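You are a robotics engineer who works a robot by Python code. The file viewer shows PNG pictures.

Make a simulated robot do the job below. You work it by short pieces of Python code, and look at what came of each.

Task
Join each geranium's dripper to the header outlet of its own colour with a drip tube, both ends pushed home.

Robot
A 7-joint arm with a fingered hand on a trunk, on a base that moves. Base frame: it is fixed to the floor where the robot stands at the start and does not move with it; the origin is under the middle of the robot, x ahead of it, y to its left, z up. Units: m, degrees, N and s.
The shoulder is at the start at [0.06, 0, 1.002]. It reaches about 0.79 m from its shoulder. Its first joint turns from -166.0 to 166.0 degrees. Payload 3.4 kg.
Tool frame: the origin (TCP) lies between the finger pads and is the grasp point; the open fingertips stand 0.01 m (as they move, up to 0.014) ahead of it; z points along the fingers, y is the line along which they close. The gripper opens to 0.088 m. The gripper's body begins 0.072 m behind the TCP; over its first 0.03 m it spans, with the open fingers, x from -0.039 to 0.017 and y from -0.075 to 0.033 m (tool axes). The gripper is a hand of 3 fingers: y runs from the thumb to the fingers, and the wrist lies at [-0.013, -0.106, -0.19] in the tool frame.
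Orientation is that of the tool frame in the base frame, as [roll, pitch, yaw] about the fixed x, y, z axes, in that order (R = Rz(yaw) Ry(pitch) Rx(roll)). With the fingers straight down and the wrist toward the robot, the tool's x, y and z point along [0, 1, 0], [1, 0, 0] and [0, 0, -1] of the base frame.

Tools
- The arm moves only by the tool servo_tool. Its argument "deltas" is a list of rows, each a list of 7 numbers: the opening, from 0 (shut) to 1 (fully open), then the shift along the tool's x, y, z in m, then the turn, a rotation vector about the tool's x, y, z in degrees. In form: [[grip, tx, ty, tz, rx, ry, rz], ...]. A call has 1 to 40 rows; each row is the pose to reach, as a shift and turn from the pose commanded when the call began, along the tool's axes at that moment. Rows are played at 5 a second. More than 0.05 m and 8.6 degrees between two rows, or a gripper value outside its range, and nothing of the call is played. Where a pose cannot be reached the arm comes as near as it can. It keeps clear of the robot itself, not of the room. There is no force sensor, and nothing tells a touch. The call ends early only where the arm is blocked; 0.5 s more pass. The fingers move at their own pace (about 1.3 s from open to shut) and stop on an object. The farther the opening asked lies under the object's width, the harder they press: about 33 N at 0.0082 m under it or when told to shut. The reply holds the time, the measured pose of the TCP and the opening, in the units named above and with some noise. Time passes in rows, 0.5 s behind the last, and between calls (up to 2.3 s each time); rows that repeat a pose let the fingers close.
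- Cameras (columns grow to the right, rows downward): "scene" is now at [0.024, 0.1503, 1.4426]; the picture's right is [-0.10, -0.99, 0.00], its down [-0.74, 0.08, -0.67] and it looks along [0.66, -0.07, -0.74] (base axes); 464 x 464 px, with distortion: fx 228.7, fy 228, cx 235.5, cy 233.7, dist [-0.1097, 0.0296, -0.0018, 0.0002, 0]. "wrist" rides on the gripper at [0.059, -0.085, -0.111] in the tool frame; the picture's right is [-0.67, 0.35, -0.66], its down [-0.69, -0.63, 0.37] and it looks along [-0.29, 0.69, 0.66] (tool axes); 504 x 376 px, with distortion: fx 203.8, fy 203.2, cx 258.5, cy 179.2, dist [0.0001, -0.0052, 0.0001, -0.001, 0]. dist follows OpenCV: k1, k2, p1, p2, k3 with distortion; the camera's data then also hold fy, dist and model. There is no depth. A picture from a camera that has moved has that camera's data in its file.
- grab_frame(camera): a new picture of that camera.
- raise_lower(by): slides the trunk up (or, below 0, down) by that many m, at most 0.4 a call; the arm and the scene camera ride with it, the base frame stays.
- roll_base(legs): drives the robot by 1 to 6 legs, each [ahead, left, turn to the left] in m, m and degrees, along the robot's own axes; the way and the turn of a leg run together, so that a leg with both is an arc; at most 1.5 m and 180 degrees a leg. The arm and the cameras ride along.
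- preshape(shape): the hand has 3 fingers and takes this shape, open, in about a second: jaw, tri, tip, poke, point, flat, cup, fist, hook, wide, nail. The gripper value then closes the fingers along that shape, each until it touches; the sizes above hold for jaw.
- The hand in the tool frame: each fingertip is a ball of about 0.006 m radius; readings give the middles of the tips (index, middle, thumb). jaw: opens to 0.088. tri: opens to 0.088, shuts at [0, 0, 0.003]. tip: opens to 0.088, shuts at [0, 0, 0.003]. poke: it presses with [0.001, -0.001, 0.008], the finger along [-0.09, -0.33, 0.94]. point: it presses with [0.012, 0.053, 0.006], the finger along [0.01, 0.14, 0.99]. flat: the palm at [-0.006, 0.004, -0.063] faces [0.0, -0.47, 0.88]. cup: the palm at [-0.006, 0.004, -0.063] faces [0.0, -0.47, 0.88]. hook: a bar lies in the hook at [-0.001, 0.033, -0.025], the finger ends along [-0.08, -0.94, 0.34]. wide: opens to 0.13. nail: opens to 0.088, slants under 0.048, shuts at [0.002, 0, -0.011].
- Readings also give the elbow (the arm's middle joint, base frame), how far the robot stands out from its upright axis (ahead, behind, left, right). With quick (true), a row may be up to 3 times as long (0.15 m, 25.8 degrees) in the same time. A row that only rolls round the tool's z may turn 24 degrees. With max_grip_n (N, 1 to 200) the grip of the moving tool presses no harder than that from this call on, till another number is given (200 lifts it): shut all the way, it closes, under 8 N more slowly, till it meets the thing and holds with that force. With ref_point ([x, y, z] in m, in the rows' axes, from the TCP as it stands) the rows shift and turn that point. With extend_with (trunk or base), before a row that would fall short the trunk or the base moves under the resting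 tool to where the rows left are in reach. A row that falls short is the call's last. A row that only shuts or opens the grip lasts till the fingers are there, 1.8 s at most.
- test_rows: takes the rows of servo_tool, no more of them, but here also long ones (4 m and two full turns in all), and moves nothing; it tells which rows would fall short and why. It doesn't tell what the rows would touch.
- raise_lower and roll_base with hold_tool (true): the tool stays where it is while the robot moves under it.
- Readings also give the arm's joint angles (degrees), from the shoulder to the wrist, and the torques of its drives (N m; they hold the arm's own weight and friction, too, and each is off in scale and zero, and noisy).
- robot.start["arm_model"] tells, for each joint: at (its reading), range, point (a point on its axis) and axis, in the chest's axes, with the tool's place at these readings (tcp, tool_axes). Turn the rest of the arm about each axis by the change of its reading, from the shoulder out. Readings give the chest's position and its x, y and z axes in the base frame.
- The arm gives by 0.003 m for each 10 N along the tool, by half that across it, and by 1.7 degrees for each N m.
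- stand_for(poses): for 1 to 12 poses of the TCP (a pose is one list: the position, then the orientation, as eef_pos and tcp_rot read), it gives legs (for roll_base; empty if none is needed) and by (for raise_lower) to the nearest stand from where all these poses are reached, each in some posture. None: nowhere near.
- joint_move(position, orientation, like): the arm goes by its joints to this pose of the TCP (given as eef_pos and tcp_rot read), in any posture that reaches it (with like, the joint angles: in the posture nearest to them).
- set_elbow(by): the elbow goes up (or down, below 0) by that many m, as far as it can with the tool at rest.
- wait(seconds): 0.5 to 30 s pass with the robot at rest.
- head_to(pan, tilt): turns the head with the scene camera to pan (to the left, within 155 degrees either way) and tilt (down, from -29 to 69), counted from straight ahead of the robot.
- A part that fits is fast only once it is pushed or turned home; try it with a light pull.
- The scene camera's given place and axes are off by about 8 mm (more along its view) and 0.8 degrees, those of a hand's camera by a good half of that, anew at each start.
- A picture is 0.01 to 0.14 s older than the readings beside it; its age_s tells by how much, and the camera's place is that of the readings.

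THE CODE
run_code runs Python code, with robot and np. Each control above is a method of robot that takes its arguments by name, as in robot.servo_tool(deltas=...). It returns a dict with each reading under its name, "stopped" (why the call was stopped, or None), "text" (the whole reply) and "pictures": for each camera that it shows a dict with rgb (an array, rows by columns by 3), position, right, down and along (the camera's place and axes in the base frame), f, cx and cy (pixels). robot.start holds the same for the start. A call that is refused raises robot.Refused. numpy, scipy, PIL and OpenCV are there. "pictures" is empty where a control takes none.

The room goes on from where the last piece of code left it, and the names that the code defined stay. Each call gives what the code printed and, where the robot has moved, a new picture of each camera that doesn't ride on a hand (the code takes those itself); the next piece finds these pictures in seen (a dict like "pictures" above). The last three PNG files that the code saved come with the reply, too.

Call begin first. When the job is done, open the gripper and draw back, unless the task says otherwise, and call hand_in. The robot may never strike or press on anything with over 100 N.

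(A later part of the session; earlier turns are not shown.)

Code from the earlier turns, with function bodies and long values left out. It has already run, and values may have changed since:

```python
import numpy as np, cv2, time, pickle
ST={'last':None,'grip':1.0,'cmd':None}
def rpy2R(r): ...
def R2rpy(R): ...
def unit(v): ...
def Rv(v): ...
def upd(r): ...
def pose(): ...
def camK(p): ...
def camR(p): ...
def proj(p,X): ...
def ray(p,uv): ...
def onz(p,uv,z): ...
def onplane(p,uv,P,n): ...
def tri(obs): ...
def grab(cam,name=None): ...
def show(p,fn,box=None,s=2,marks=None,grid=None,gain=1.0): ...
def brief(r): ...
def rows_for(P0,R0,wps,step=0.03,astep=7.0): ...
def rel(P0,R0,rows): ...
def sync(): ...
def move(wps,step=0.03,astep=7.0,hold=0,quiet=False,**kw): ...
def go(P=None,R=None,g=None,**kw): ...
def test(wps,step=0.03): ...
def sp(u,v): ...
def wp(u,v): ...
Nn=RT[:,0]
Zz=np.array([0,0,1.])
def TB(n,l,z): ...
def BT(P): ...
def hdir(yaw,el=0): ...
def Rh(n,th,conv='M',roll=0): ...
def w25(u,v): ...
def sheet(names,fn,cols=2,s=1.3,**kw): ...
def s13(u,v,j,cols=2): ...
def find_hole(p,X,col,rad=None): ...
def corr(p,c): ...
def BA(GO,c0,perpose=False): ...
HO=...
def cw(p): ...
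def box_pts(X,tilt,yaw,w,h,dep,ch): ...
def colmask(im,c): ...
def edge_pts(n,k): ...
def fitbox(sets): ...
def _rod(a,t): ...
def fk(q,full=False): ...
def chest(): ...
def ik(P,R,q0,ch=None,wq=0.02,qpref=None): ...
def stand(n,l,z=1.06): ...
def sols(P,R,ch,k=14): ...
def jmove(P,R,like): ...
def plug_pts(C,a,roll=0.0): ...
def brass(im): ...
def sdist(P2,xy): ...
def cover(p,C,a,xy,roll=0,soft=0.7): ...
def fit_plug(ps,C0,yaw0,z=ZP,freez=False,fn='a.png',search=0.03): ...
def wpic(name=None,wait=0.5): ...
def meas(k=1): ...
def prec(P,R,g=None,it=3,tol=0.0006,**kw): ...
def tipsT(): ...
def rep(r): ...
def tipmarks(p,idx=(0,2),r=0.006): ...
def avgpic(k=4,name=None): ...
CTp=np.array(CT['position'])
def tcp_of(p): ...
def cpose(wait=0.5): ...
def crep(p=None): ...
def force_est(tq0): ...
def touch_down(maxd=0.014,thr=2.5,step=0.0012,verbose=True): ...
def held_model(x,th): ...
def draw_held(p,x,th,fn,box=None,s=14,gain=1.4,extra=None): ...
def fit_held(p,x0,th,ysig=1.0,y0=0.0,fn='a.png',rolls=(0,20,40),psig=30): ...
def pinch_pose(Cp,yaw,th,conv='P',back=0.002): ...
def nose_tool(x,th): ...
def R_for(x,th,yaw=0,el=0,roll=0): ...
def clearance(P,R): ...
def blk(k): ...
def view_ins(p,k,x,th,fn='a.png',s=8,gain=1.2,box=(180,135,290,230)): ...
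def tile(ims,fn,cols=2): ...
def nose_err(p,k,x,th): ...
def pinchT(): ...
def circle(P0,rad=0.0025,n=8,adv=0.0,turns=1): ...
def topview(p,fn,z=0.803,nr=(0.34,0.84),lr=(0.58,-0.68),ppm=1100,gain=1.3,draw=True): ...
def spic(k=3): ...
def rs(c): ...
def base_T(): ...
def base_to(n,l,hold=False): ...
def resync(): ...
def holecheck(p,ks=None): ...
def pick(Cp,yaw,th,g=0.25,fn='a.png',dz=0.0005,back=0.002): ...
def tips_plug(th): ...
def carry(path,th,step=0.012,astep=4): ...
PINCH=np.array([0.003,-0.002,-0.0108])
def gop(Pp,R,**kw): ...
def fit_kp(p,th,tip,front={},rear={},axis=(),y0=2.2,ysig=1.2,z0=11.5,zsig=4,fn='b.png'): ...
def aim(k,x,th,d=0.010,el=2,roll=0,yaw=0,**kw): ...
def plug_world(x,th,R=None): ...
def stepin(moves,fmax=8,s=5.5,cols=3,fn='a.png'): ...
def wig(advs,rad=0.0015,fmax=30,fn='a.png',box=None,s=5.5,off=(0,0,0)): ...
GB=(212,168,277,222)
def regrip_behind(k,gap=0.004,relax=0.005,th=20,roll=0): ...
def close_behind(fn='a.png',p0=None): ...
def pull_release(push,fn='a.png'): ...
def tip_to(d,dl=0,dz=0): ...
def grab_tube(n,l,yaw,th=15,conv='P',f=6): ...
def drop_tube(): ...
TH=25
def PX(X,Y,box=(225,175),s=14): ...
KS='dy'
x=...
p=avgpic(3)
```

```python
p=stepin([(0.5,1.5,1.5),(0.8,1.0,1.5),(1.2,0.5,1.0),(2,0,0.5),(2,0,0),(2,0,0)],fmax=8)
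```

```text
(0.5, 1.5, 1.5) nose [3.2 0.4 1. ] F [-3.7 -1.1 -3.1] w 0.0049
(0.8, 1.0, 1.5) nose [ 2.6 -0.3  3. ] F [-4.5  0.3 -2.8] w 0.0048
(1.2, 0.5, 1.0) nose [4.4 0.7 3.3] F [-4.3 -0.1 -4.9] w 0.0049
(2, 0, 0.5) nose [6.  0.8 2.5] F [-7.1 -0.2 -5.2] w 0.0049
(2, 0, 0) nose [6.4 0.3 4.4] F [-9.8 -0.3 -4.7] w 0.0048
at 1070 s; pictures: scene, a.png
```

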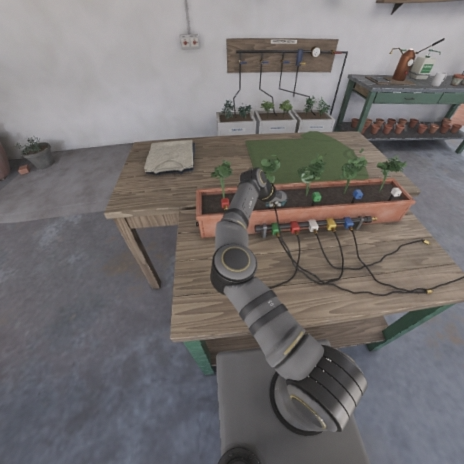

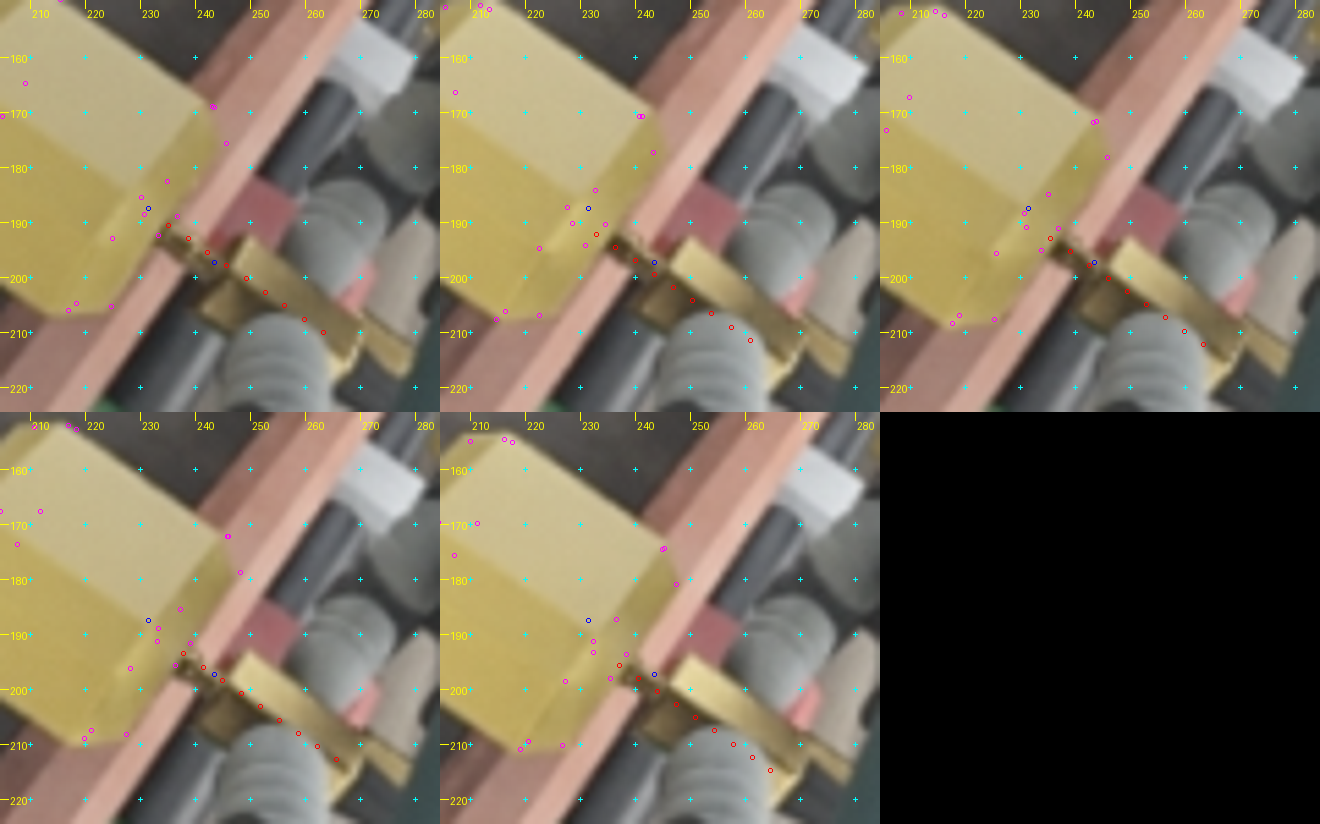

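```python
p=wig([0.001,0.0015,0.001],rad=0.0017,fmax=12.5,box=GB,s=6.5,off=(0,0,-0.0005))
```

```text
F [-9.8 -0.3 -4.1] w 0.0049
F [-10.   -1.   -2.3] w 0.0049
F [-9.5  0.6 -2.7] w 0.0049
at 1079 s; pictures: scene, a.png
```

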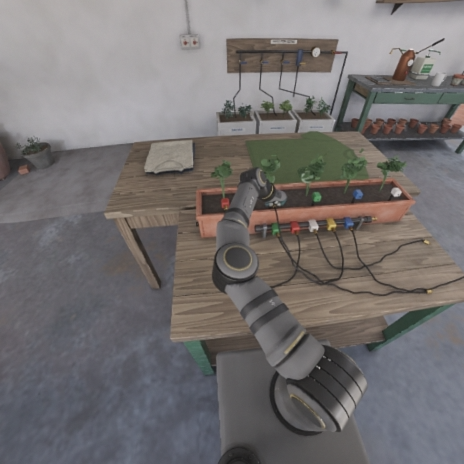

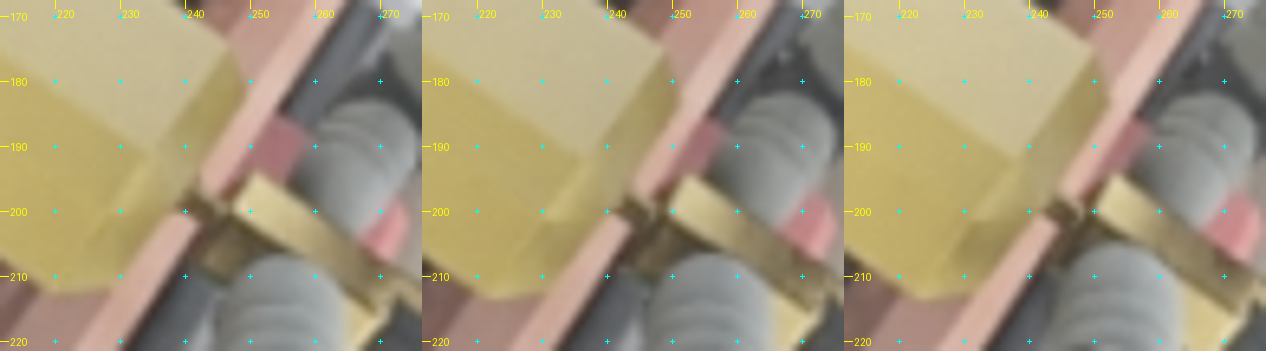

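```python
p=regrip_behind(KS,gap=0.0045,relax=0.004); show(p,'c.png',box=GB,s=11,gain=1.4,grid=10); print(ST['last']['joint angles'])
```

```text
relaxed [-0.   0.4 -3.5]
[0.7639 0.1356 0.9692]
[-43.7, 81.3, -85.7, 70.6, 51.1, 58.3, 78.9]
at 1084 s; pictures: scene, c.png
```

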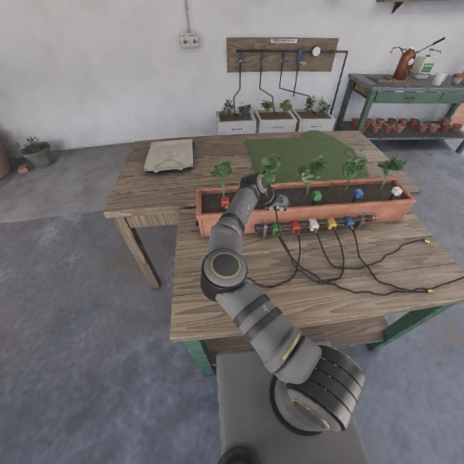

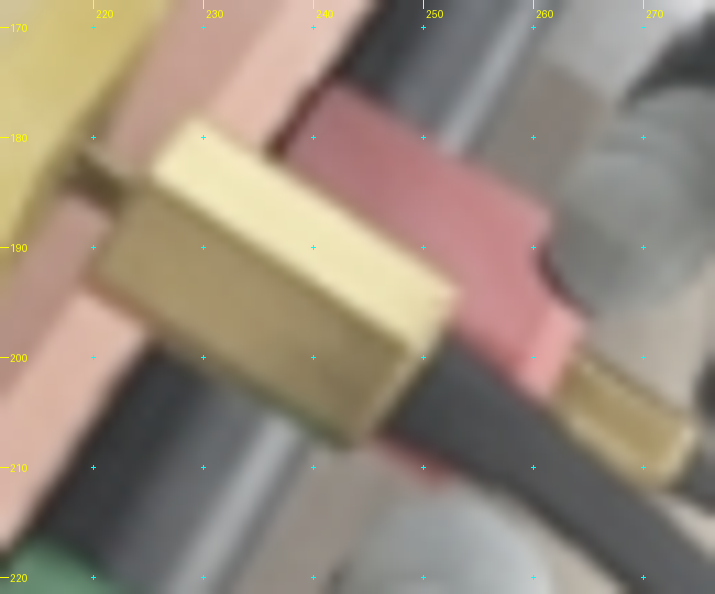

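```python
go(ST['cmd'][0]+TB(0.0007,0.0003,-0.0005),quiet=True); ST['tq0']=ST['last']['joint torques']
close_behind(fn='b.png',p0=wpic(wait=0))
p=wig([0.002,0.003,0.002],rad=0.0028,fmax=21,box=GB,s=6.5)
```

```text
[-0.4 -0.3 -1.1] 0.0022
[-12.1  -1.   -1.5] 0.0026
F [-11.9  -1.1  -2.1] w 0.0027
F [-12.7  -0.7  -2.1] w 0.0033
F [-15.3  -1.3  -2.8] w 0.0031
at 1102 s; pictures: scene, b.png, a.png
```

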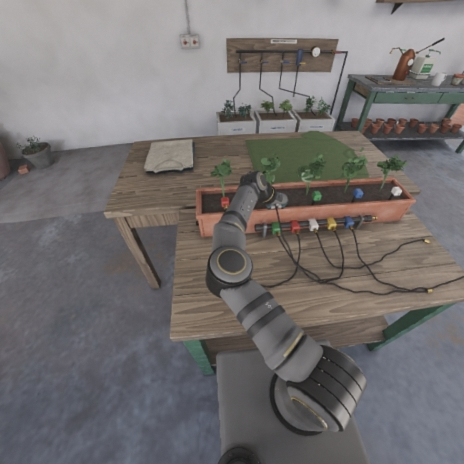

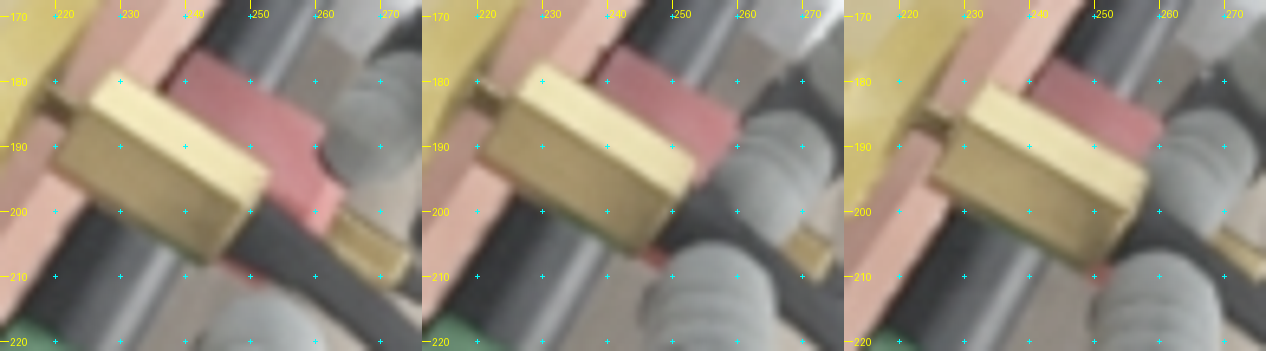

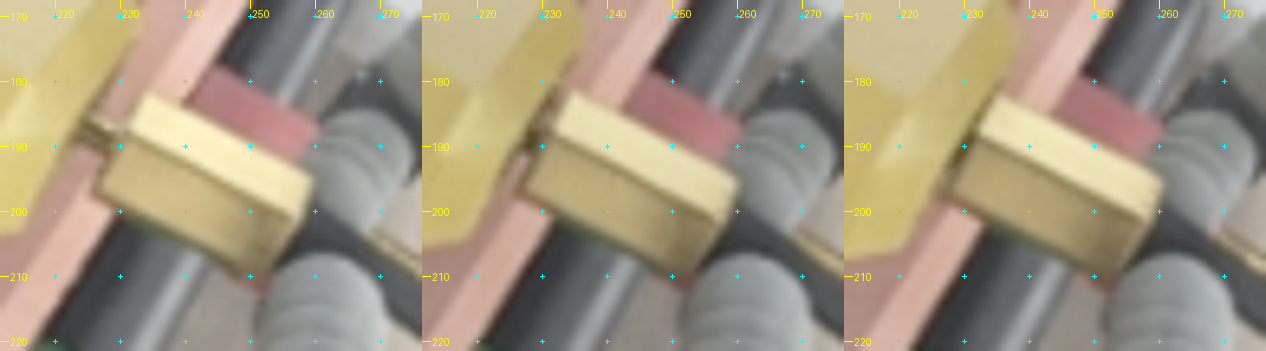

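```python
p=wig([0.002,0.0015,0.0015],rad=0.002,fmax=22,box=GB,s=6.5,fn='b.png')
p=pull_release(0)
```

```text
F [-18.9  -1.2  -3.8] w 0.0029
F [-22.   -0.3  -4.7] w 0.0029
F [-14.5  -0.2  -8. ] w 0.0022
neutral [-4.6 -0.6 -4.3]
pull [-0.9  0.6 -5.1]
at 1119 s; pictures: scene, b.png, a.png
```

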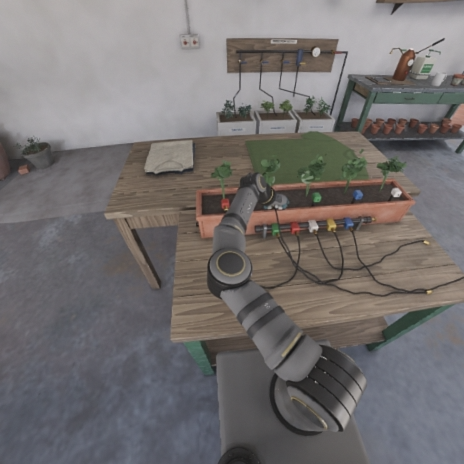

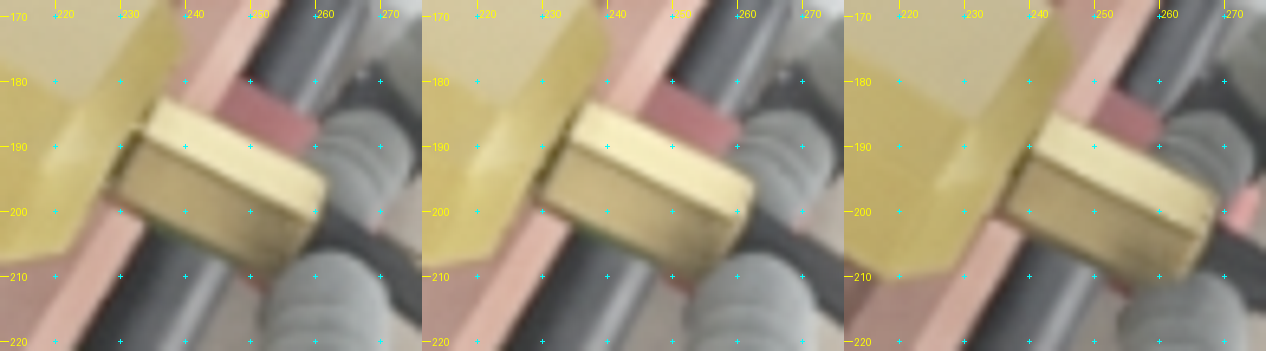

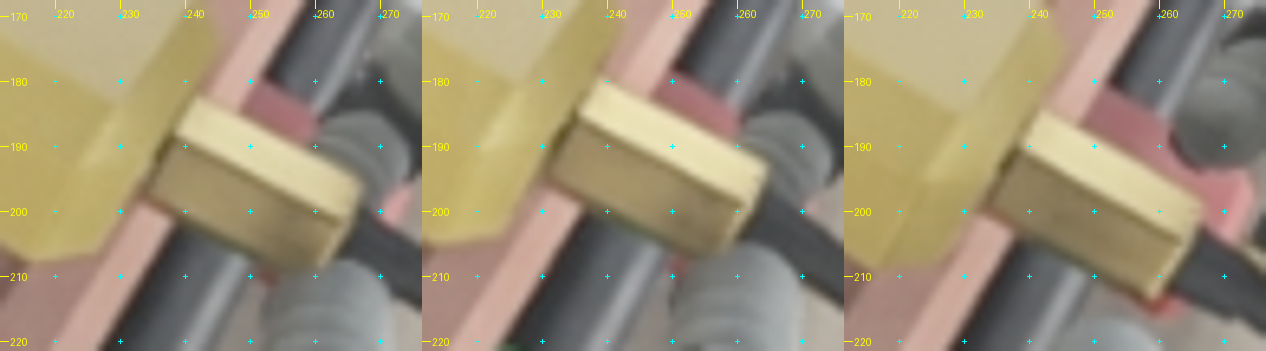

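```python
Rb=Rh(Nn,20,'P',0); Pb=HO[KS]-Nn*(0.0275+0.0005)+Zz*0.0005-Rb@PINCH
go(ST['cmd'][0]-Nn*0.006,g=0.24,step=0.004,quiet=True); go(Pb,Rb,0.24,step=0.004,hold=1,quiet=True); upd(robot.wait(seconds=0.5)); ST['tq0']=ST['last']['joint torques']; p=avgpic(2)
close_behind(fn='b.png',p0=p)
p=wig([0.002,0.0015],rad=0.0015,fmax=19,box=GB,s=6.5,fn='c.png')
p=pull_release(0)
```

```text
[-0.4  0.7 -0.9] 0.0014
[-10.9  -0.4  -2.4] 0.0021
F [-12.3   0.6  -3.3] w 0.0023
F [-15.4  -0.6  -4. ] w 0.0023
neutral [-6.3 -0.5 -1.9]
pull [ 1.7 -1.3 -1.3]
at 1137 s; pictures: scene, b.png, c.png, a.png
```

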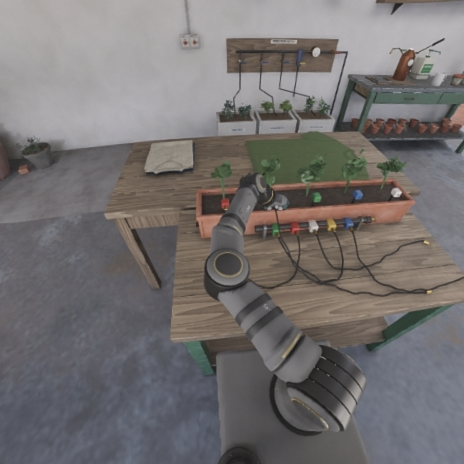

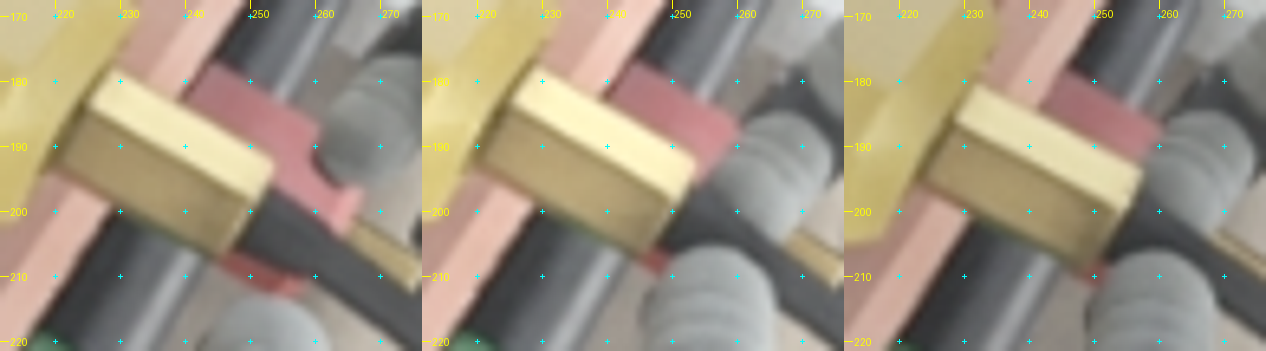

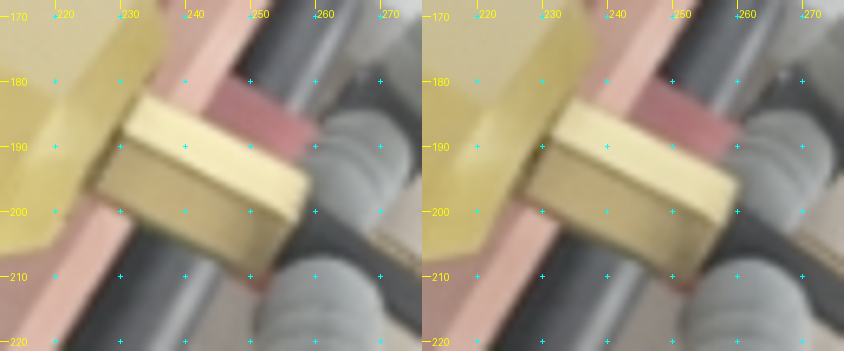

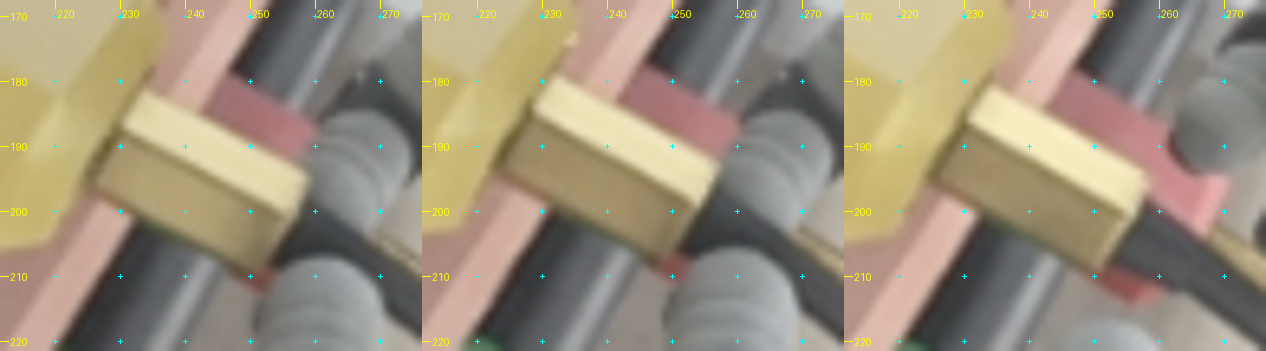

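```python
go(ST['cmd'][0]+Zz*0.03-Nn*0.012,step=0.006,quiet=True); go(ST['cmd'][0]+Zz*0.02-Nn*0.05,step=0.012,quiet=True); p=wpic(); show(p,'b.png',s=2)
go(TB(0.62,0.13,1.03),Rh(hdir(0),TH,'P'),0.25,step=0.02)
base_to(0.0,0.2)
base_to(0.0,-0.15)
ps_=spic(); topview(ps_,'a.png'); print(BT(pose()[0]))
```

```text
t 1142.5 P [0.5962 0.2179 1.0308] rpy [180.0, -24.8, 8.1] err mm [1.1 0.8 0.8] deg [-0.   0.2 -0.1] w 0.0222 q [-75.6, 69.8, -98.7, 116.6, 50.8, 47.8, 63.0]
base (array([0.0039, 0.1958]), -0.4999999999999991) None q [-75.7, 69.8, -98.8, 116.6, 50.8, 47.9, 63.2]
base (array([ 0.0036, -0.1496]), 0.5) None q [-75.7, 69.8, -98.8, 116.6, 50.8, 47.9, 63.2]
[ 0.4976 -0.2099  1.0305]
at 1147 s; pictures: scene, b.png, a.png
```

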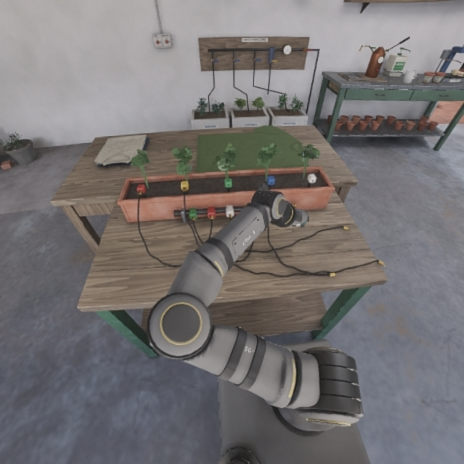

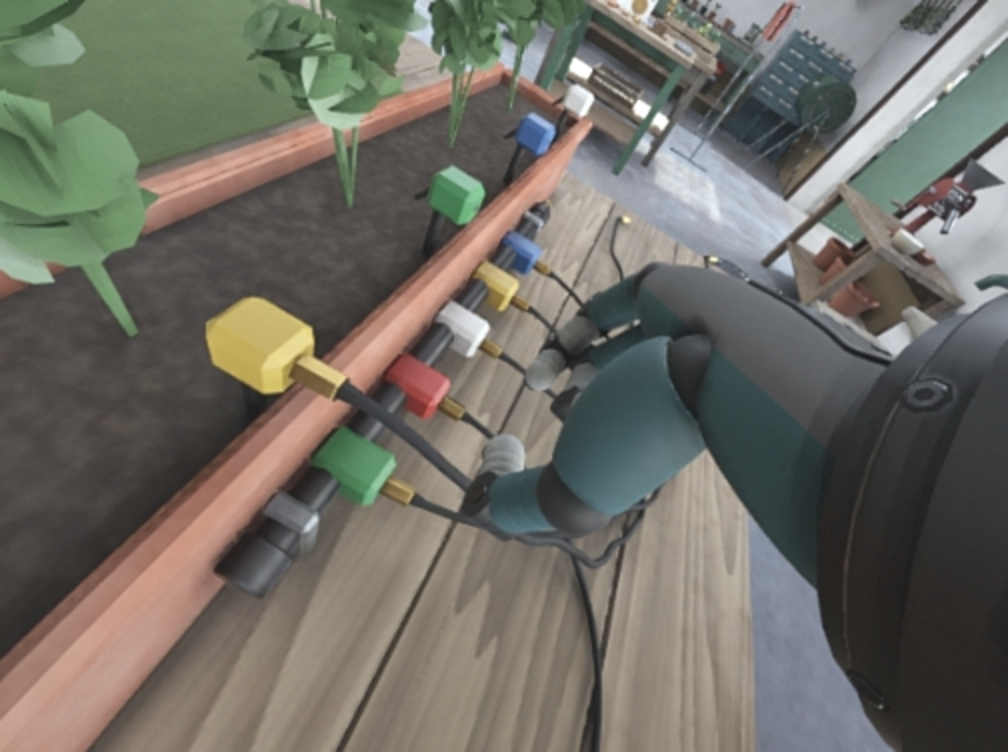

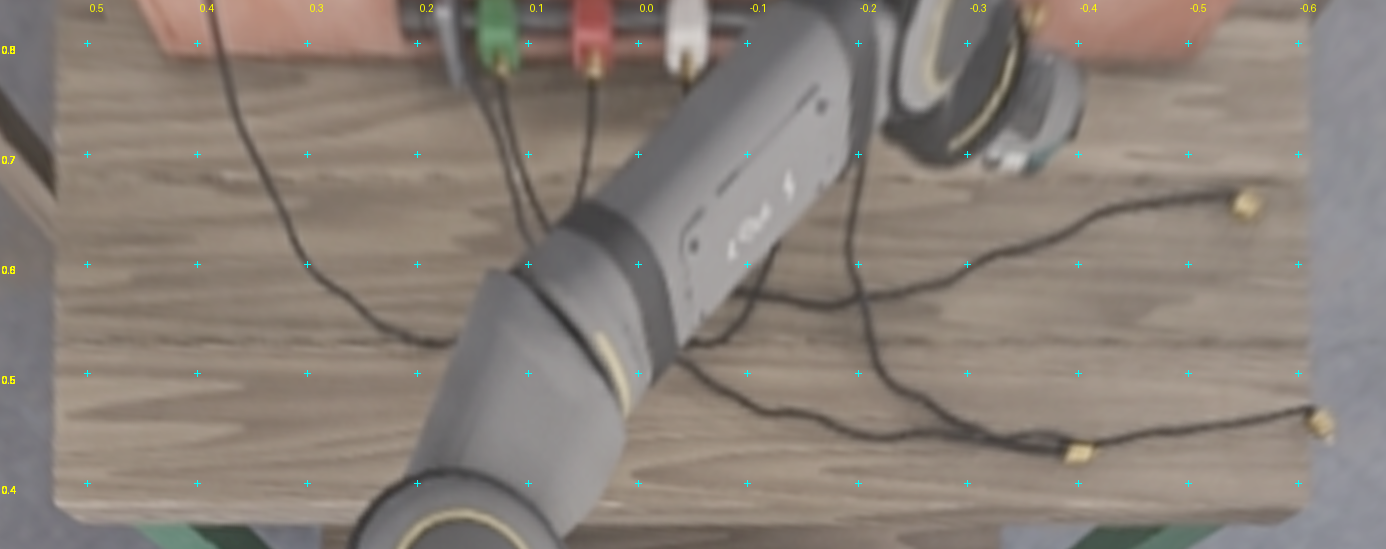

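```python
for st in [(0.0,-0.15,1.10),(0.0,-0.3,1.10),(0.05,-0.3,1.10),(0.05,-0.4,1.10),(0.1,-0.3,1.10),(0.1,-0.45,1.10),(0.05,-0.3,1.06),(0.1,-0.2,1.10)]:
    ch=stand(*st); out=[]
    for (n,l,z,yw) in [(0.45,-0.52,0.796,-90),(0.43,-0.40,0.796,-90),(0.53,-0.53,0.796,-120)]:
        q,e,_=ik(TB(n,l,z),Rh(hdir(yw),TH,'P'),[10,50,10,80,140,-90,30],ch); out.append((np.round(q).astype(int).tolist(),round(e,1)))
    print(st,out)
```

```text
(0.0, -0.15, 1.1) [([29, 96, -5, 14, 148, -94, -16], np.float64(5.5)), ([24, 70, 10, 65, 140, -82, 9], np.float64(0.0)), ([30, 93, 5, 14, 152, -89, 6], np.float64(87.7))]
(0.0, -0.3, 1.1) [([21, 73, 11, 60, 141, -86, 11], np.float64(0.0)), ([11, 66, 15, 75, 146, -84, 26], np.float64(0.0)), ([20, 94, 15, 14, 151, -102, 20], np.float64(50.4))]
(0.05, -0.3, 1.1) [([23, 63, 10, 80, 140, -77, 16], np.float64(0.0)), ([13, 59, 15, 92, 146, -76, 30], np.float64(0.0)), ([22, 95, 14, 14, 152, -108, 19], np.float64(21.2))]
(0.05, -0.4, 1.1) [([15, 61, 14, 86, 145, -78, 27], np.float64(0.0)), ([3, 61, 20, 89, 151, -79, 40], np.float64(0.0)), ([12, 96, 12, 15, 161, -112, 29], np.float64(4.9))]
(0.1, -0.3, 1.1) [([25, 56, 9, 95, 139, -69, 19], np.float64(0.0)), ([15, 53, 15, 106, 145, -68, 34], np.float64(0.0)), ([27, 84, 13, 38, 153, -101, 23], np.float64(0.0))]
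(0.1, -0.45, 1.1) [([11, 55, 17, 101, 147, -72, 36], np.float64(0.0)), ([-1, 57, 23, 99, 155, -74, 48], np.float64(0.0)), ([16, 73, 18, 61, 161, -92, 42], np.float64(0.0))]
(0.05, -0.3, 1.06) [([24, 57, 11, 83, 142, -79, 14], np.float64(0.0)), ([14, 52, 16, 96, 148, -79, 29], np.float64(0.0)), ([20, 91, 4, 14, 161, -112, 17], np.float64(16.5))]
(0.1, -0.2, 1.1) [([34, 62, 5, 82, 135, -70, 7], np.float64(0.0)), ([24, 53, 9, 102, 139, -67, 23], np.float64(0.0)), ([31, 95, 3, 14, 155, -104, 8], np.float64(19.6))]
at 1147 s; pictures: none, as the robot has not moved
```

```python
def jpath(q1,N=11):
    q0=np.array(ST['last']['joint angles']); C,CR=chest()
    for s in np.linspace(0,1,N):
        a,b,pts,_=fk(q0+(np.array(q1)-q0)*s,True); P=C+CR@a; R=CR@b
        print(round(s,1),'tcp',np.round(BT(P),2),'cam',np.round(BT(P+R@CTp),2),'wrist',np.round(BT(C+CR@pts[5]),2),'elbow',np.round(BT(C+CR@pts[3]),2))
base_to(-0.05,-0.35)
Pt=TB(0.38,-0.42,0.97); Rt=Rh(hdir(-90),TH,'P')
q,e,_=ik(Pt,Rt,[10,45,15,95,140,-70,30]); print(np.round(q),e); jpath(q)
```

```text
base (array([-0.0549, -0.3518]), -0.09999999999999964) None q [-75.7, 69.8, -98.8, 116.6, 50.8, 47.9, 63.2]
[  10.   43.   19.   81.  153. -101.   23.] 0.00032588550001334766
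0.0 tcp [ 0.44 -0.42  1.03] cam [ 0.45 -0.33  1.16] wrist [ 0.35 -0.31  1.2 ] elbow [ 0.1  -0.13  1.19]
0.1 tcp [ 0.5  -0.43  0.99] cam [ 0.48 -0.34  1.12] wrist [ 0.38 -0.33  1.15] elbow [ 0.13 -0.15  1.2 ]
0.2 tcp [ 0.54 -0.44  0.96] cam [ 0.5  -0.36  1.09] wrist [ 0.4  -0.35  1.1 ] elbow [ 0.16 -0.17  1.2 ]
0.3 tcp [ 0.56 -0.45  0.94] cam [ 0.51 -0.37  1.07] wrist [ 0.41 -0.36  1.06] elbow [ 0.18 -0.19  1.21]
0.4 tcp [ 0.57 -0.47  0.93] cam [ 0.52 -0.39  1.05] wrist [ 0.42 -0.36  1.03] elbow [ 0.2  -0.22  1.21]
0.5 tcp [ 0.56 -0.49  0.93] cam [ 0.51 -0.4   1.04] wrist [ 0.43 -0.35  1.02] elbow [ 0.21 -0.25  1.22]
0.6 tcp [ 0.54 -0.51  0.92] cam [ 0.51 -0.42  1.04] wrist [ 0.44 -0.34  1.01] elbow [ 0.22 -0.28  1.23]
0.7 tcp [ 0.5  -0.51  0.91] cam [ 0.5  -0.42  1.04] wrist [ 0.45 -0.33  1.02] elbow [ 0.22 -0.3   1.24]
0.8 tcp [ 0.45 -0.5   0.92] cam [ 0.49 -0.43  1.05] wrist [ 0.46 -0.33  1.05] elbow [ 0.22 -0.33  1.25]
0.9 tcp [ 0.41 -0.46  0.93] cam [ 0.48 -0.43  1.07] wrist [ 0.48 -0.32  1.09] elbow [ 0.22 -0.36  1.26]
1.0 tcp [ 0.38 -0.42  0.97] cam [ 0.47 -0.42  1.1 ] wrist [ 0.49 -0.33  1.14] elbow [ 0.21 -0.38  1.27]
at 1150 s; pictures: scene
```

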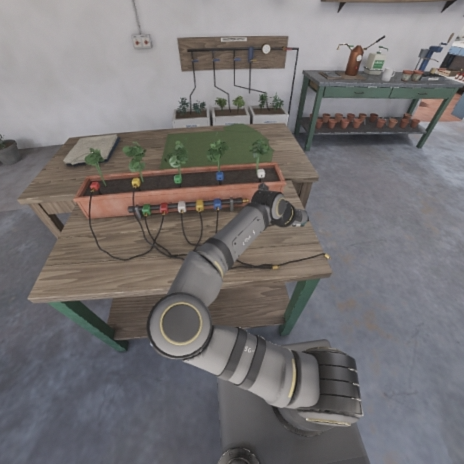

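```python
jmove(Pt,Rt,q)
base_to(0.08,-0.36)
r=go(TB(0.46,-0.42,0.88),Rh(hdir(-90),TH,'P'),0.25,step=0.015)
p=avgpic(2); show(p,'b.png',s=2); topview(p,'a.png',nr=(0.36,0.70),lr=(-0.25,-0.68),ppm=2400)
```

```text
ik [  10.   43.   19.   81.  153. -101.   23.] 2.8235017851765704e-09
{'t': 1153.7, 'eef_pos': [0.4354, -0.3618, 0.9698], 'tcp_rot': [-180.0, -24.8, -81.7], 'width': 0.0223, 'stopped': None, 'joint angles': [9.4, 42.6, 18.1, 80.7, 153.3, -100.9, 22.0]}
err [-0.6 -0.3 -0.2] [0.2 0.  0.1]
base (array([ 0.087 , -0.3604]), -0.09999999999999964) None q [9.4, 42.6, 18.1, 80.6, 153.3, -100.9, 22.0]
t 1158.0 P [ 0.5159 -0.3507  0.8783] rpy [180.0, -25.0, -81.6] err mm [ 0.7 -0.6 -1.7] deg [-0.   0.   0.2] w 0.0223 q [10.1, 43.7, 17.7, 99.4, 152.7, -82.9, 30.2]
at 1158 s; pictures: scene, b.png, a.png
```

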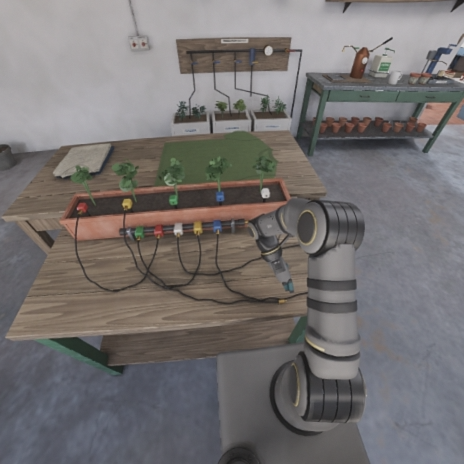

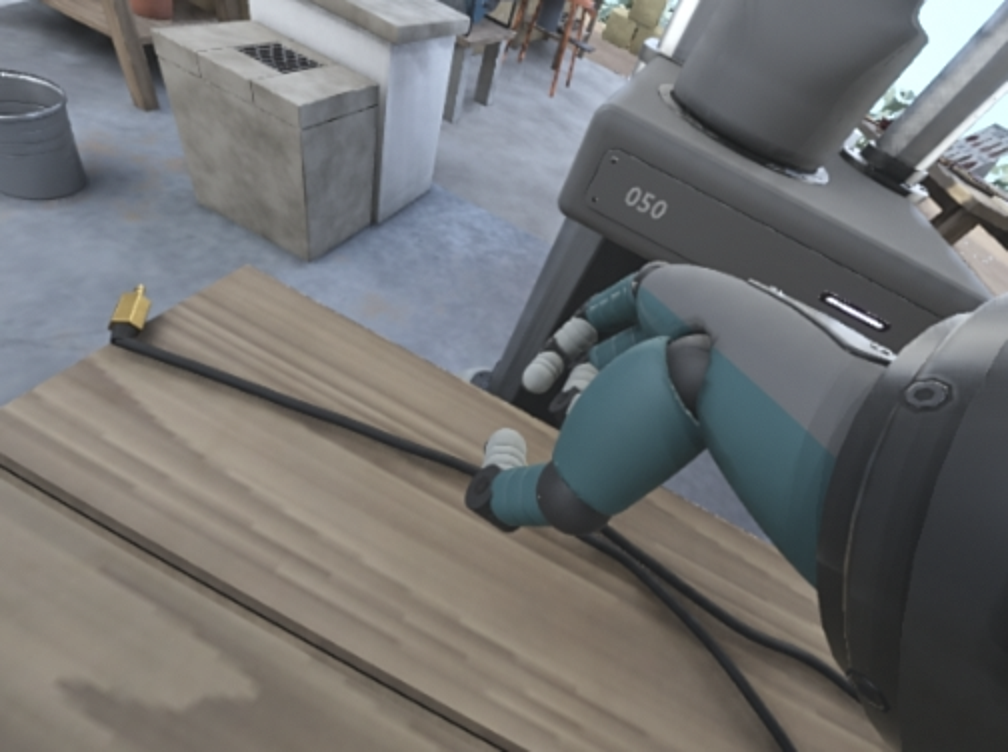

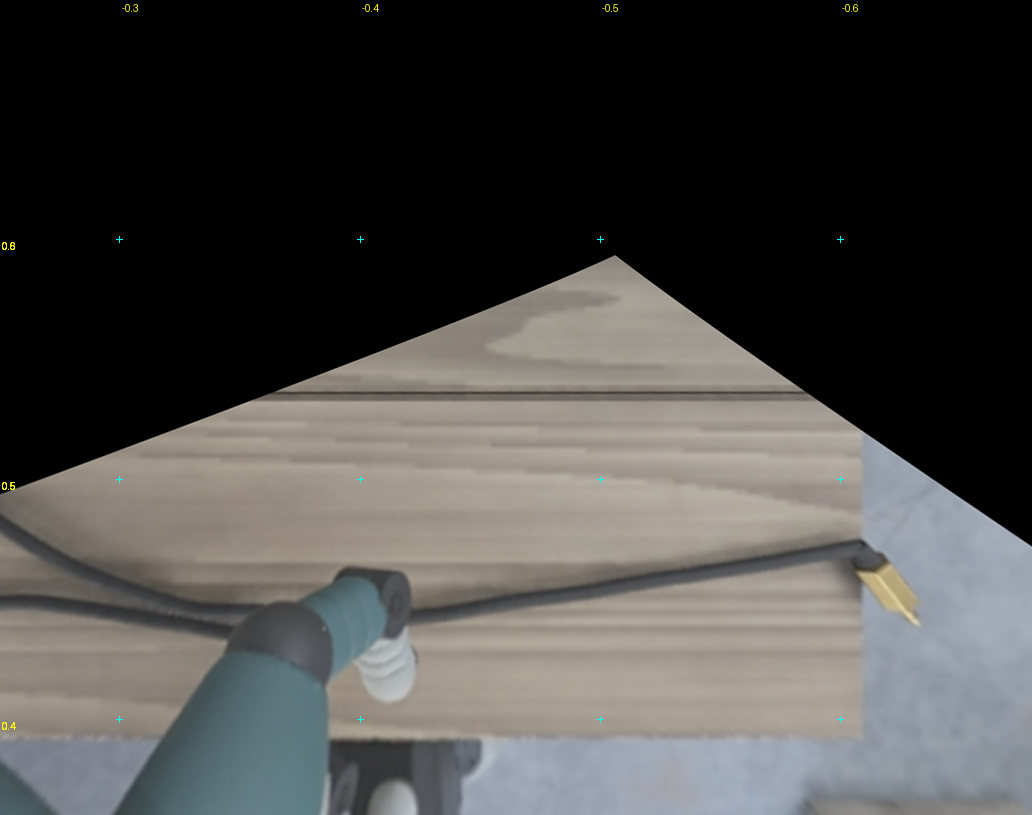

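```python
go(TB(0.466,-0.55,0.86),Rh(hdir(-81),15,'P'),0.22,step=0.015)
p=wpic(); topview(p,'b.png',nr=(0.40,0.55),lr=(-0.48,-0.66),ppm=5000)
```

```text
t 1160.3 P [ 0.54   -0.48    0.8616] rpy [-180.0, -15.1, -72.8] err mm [ 0.3 -2.1  1.6] deg [-0.1 -0.  -0. ] w 0.0207 q [26.1, 45.3, 13.7, 96.6, 144.0, -75.6, 3.1]
at 1161 s; pictures: scene, b.png
```

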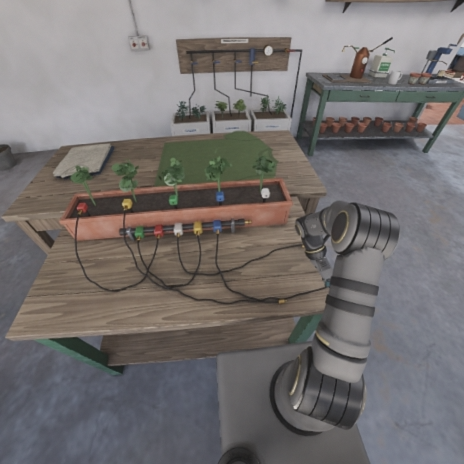

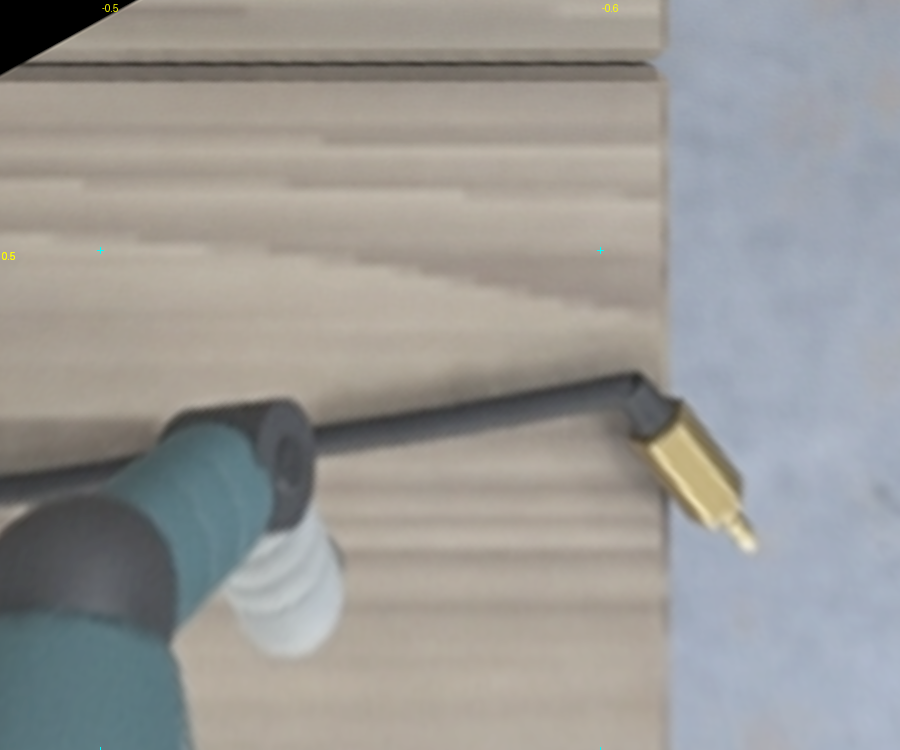

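```python
ps=grab_tube(0.468,-0.565,-80)
r=go(ST['cmd'][0]+Zz*0.015,step=0.005,quiet=True); ps.append(wpic(wait=0)); print(r['width'])
tile([show(q,None,box=(180,130,330,260),s=3) for q in ps],'a.png',cols=3)
```

```text
[ 467.2 -566.1  794.4] [ 466.6 -567.2  794.7] [[463.1, -568.3, 805.4], [475.8, -563.7, 806.8]] [[3.2, 3.6, -10.2], [1.3, -9.7, -12.2]] 0.0011 [-12.14, -2.94]
0.0008
at 1168 s; pictures: scene, a.png
```

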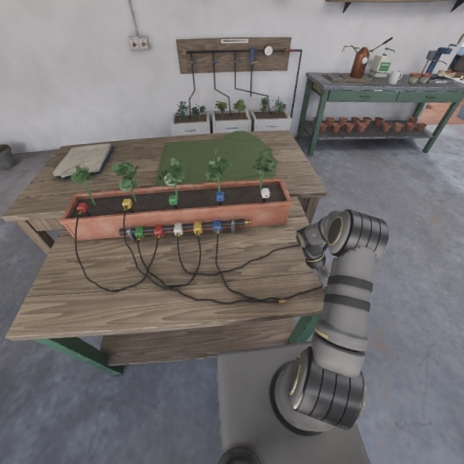

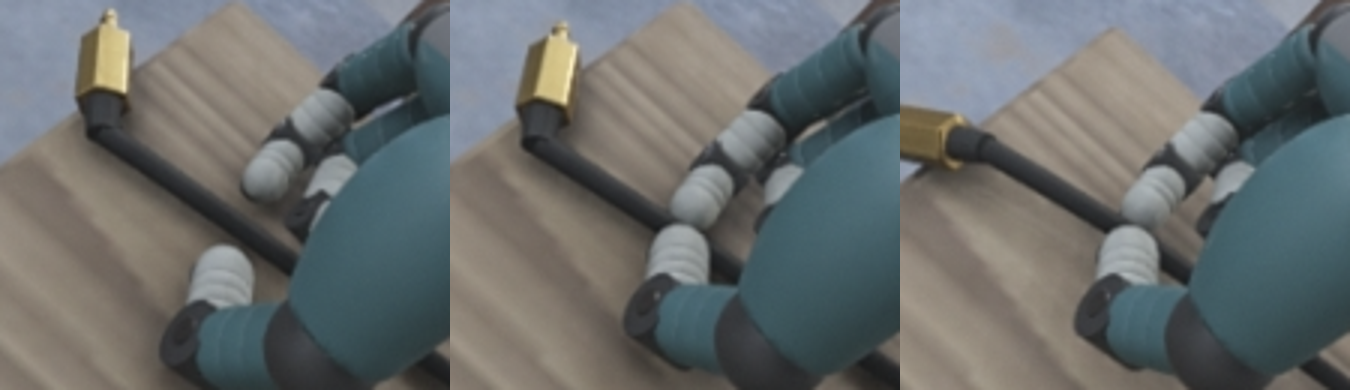

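```python
ps=[]
R_=ST['cmd'][1]
for (n,l,z) in [(0.468,-0.565,0.83),(0.50,-0.53,0.83),(0.52,-0.505,0.812),(0.525,-0.48,0.797)]:
    r=go(TB(n,l,z),step=0.007,quiet=True); ps.append(wpic(wait=0)); print(r['width'],np.round(r['joint angles']))
tile([show(q,None,box=(150,110,330,260),s=3) for q in ps],'a.png',cols=2)
```

```text
0.0008 [ 27.  51.  13.  94. 141. -73.   3.]
0.0008 [ 22.  55.  15.  87. 143. -78.   5.]
0.0008 [ 19.  60.  16.  80. 144. -80.   7.]
0.0008 [ 16.  63.  16.  78. 144. -80.  10.]
at 1174 s; pictures: scene, a.png
```

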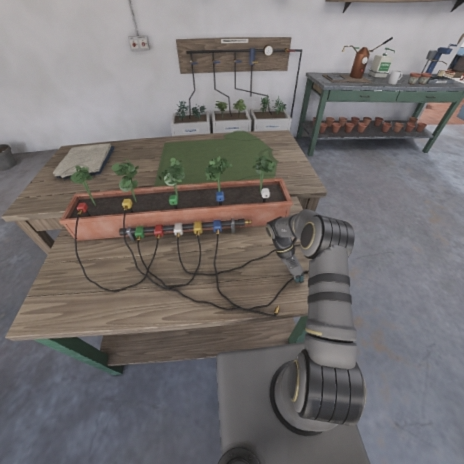

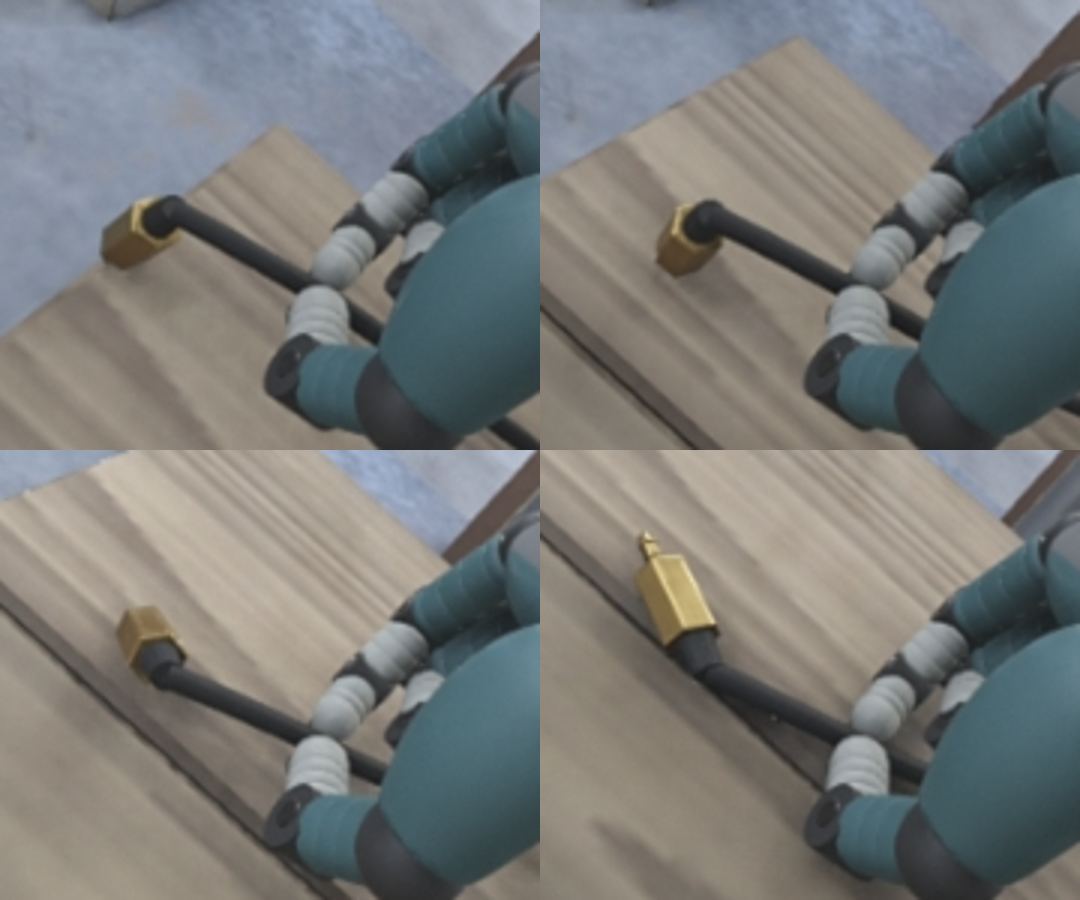

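```python
ps_=spic(); topview(ps_,'a.png',nr=(0.34,0.84),lr=(0.2,-0.68),ppm=1500)
```

```text
at 1174 s; pictures: a.png
```

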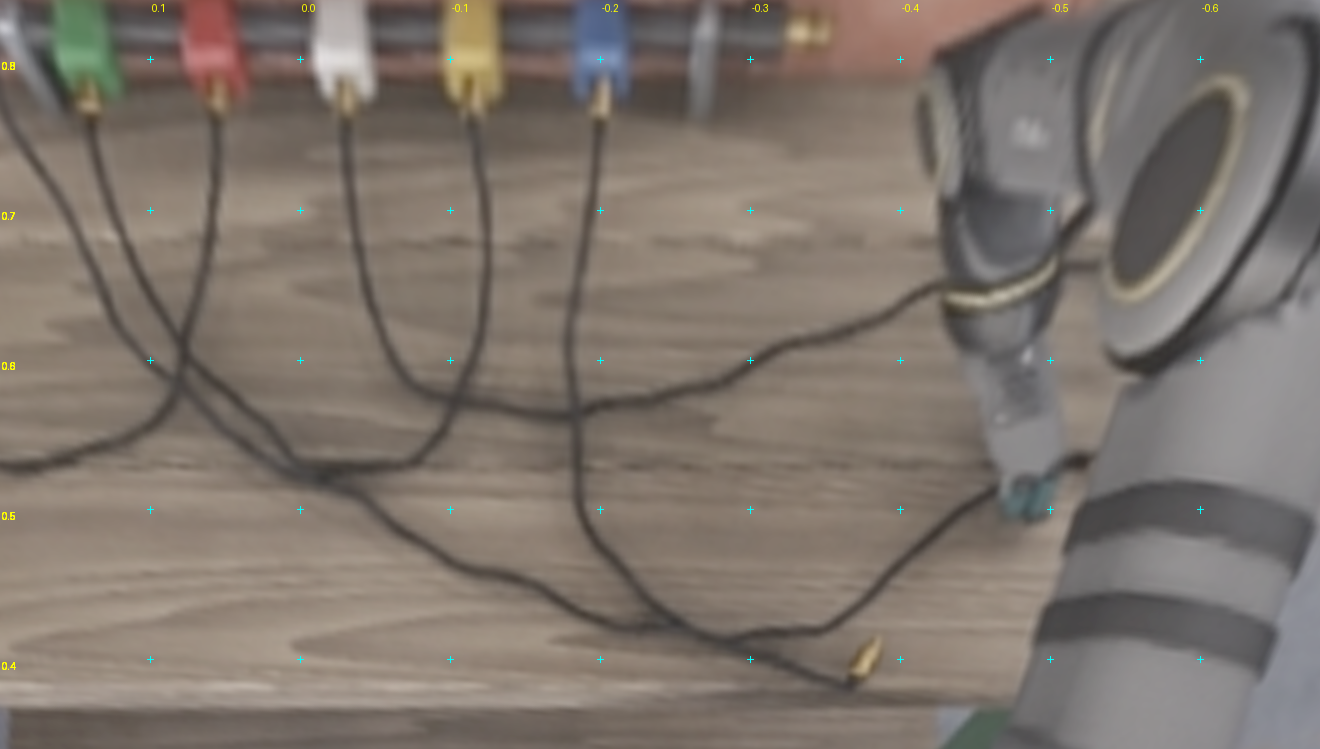

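```python
Cp=onz(ps[-1],(150+(675-540)/3,110+(600-450)/3),0.8055); print(BT(Cp))
drop_tube()
go(ST['cmd'][0]+Zz*0.03,quiet=True)
base_to(0.11,-0.44,hold=True)
yaw=-112
r=go(Cp-hdir(yaw)*0.035+Zz*0.04,Rh(hdir(yaw),TH,'P'),0.25,step=0.012)
p=wpic(); Cp,yaw=fit_plug(p,Cp,yaw,fn='a.png',search=0.02); show(p,'b.png',s=2)
```

```text
[ 0.5314 -0.5344  0.8055]
base (array([ 0.1076, -0.4363]), 0.10000000000000142) None q [11.0, 48.1, 21.1, 90.0, 151.7, -85.2, 16.8]
t 1182.5 P [ 0.6106 -0.4199  0.8462] rpy [179.7, -25.3, -103.4] err mm [ 0.1 -0.7  0.7] deg [-0.2  0.3  0.3] w 0.0214 q [18.5, 67.4, 28.6, 66.2, 151.5, -97.8, 43.3]
plug [ 0.5396 -0.5258  0.8055] yaw -127.6 cost 9.3
at 1183 s; pictures: scene, a.png, b.png
```

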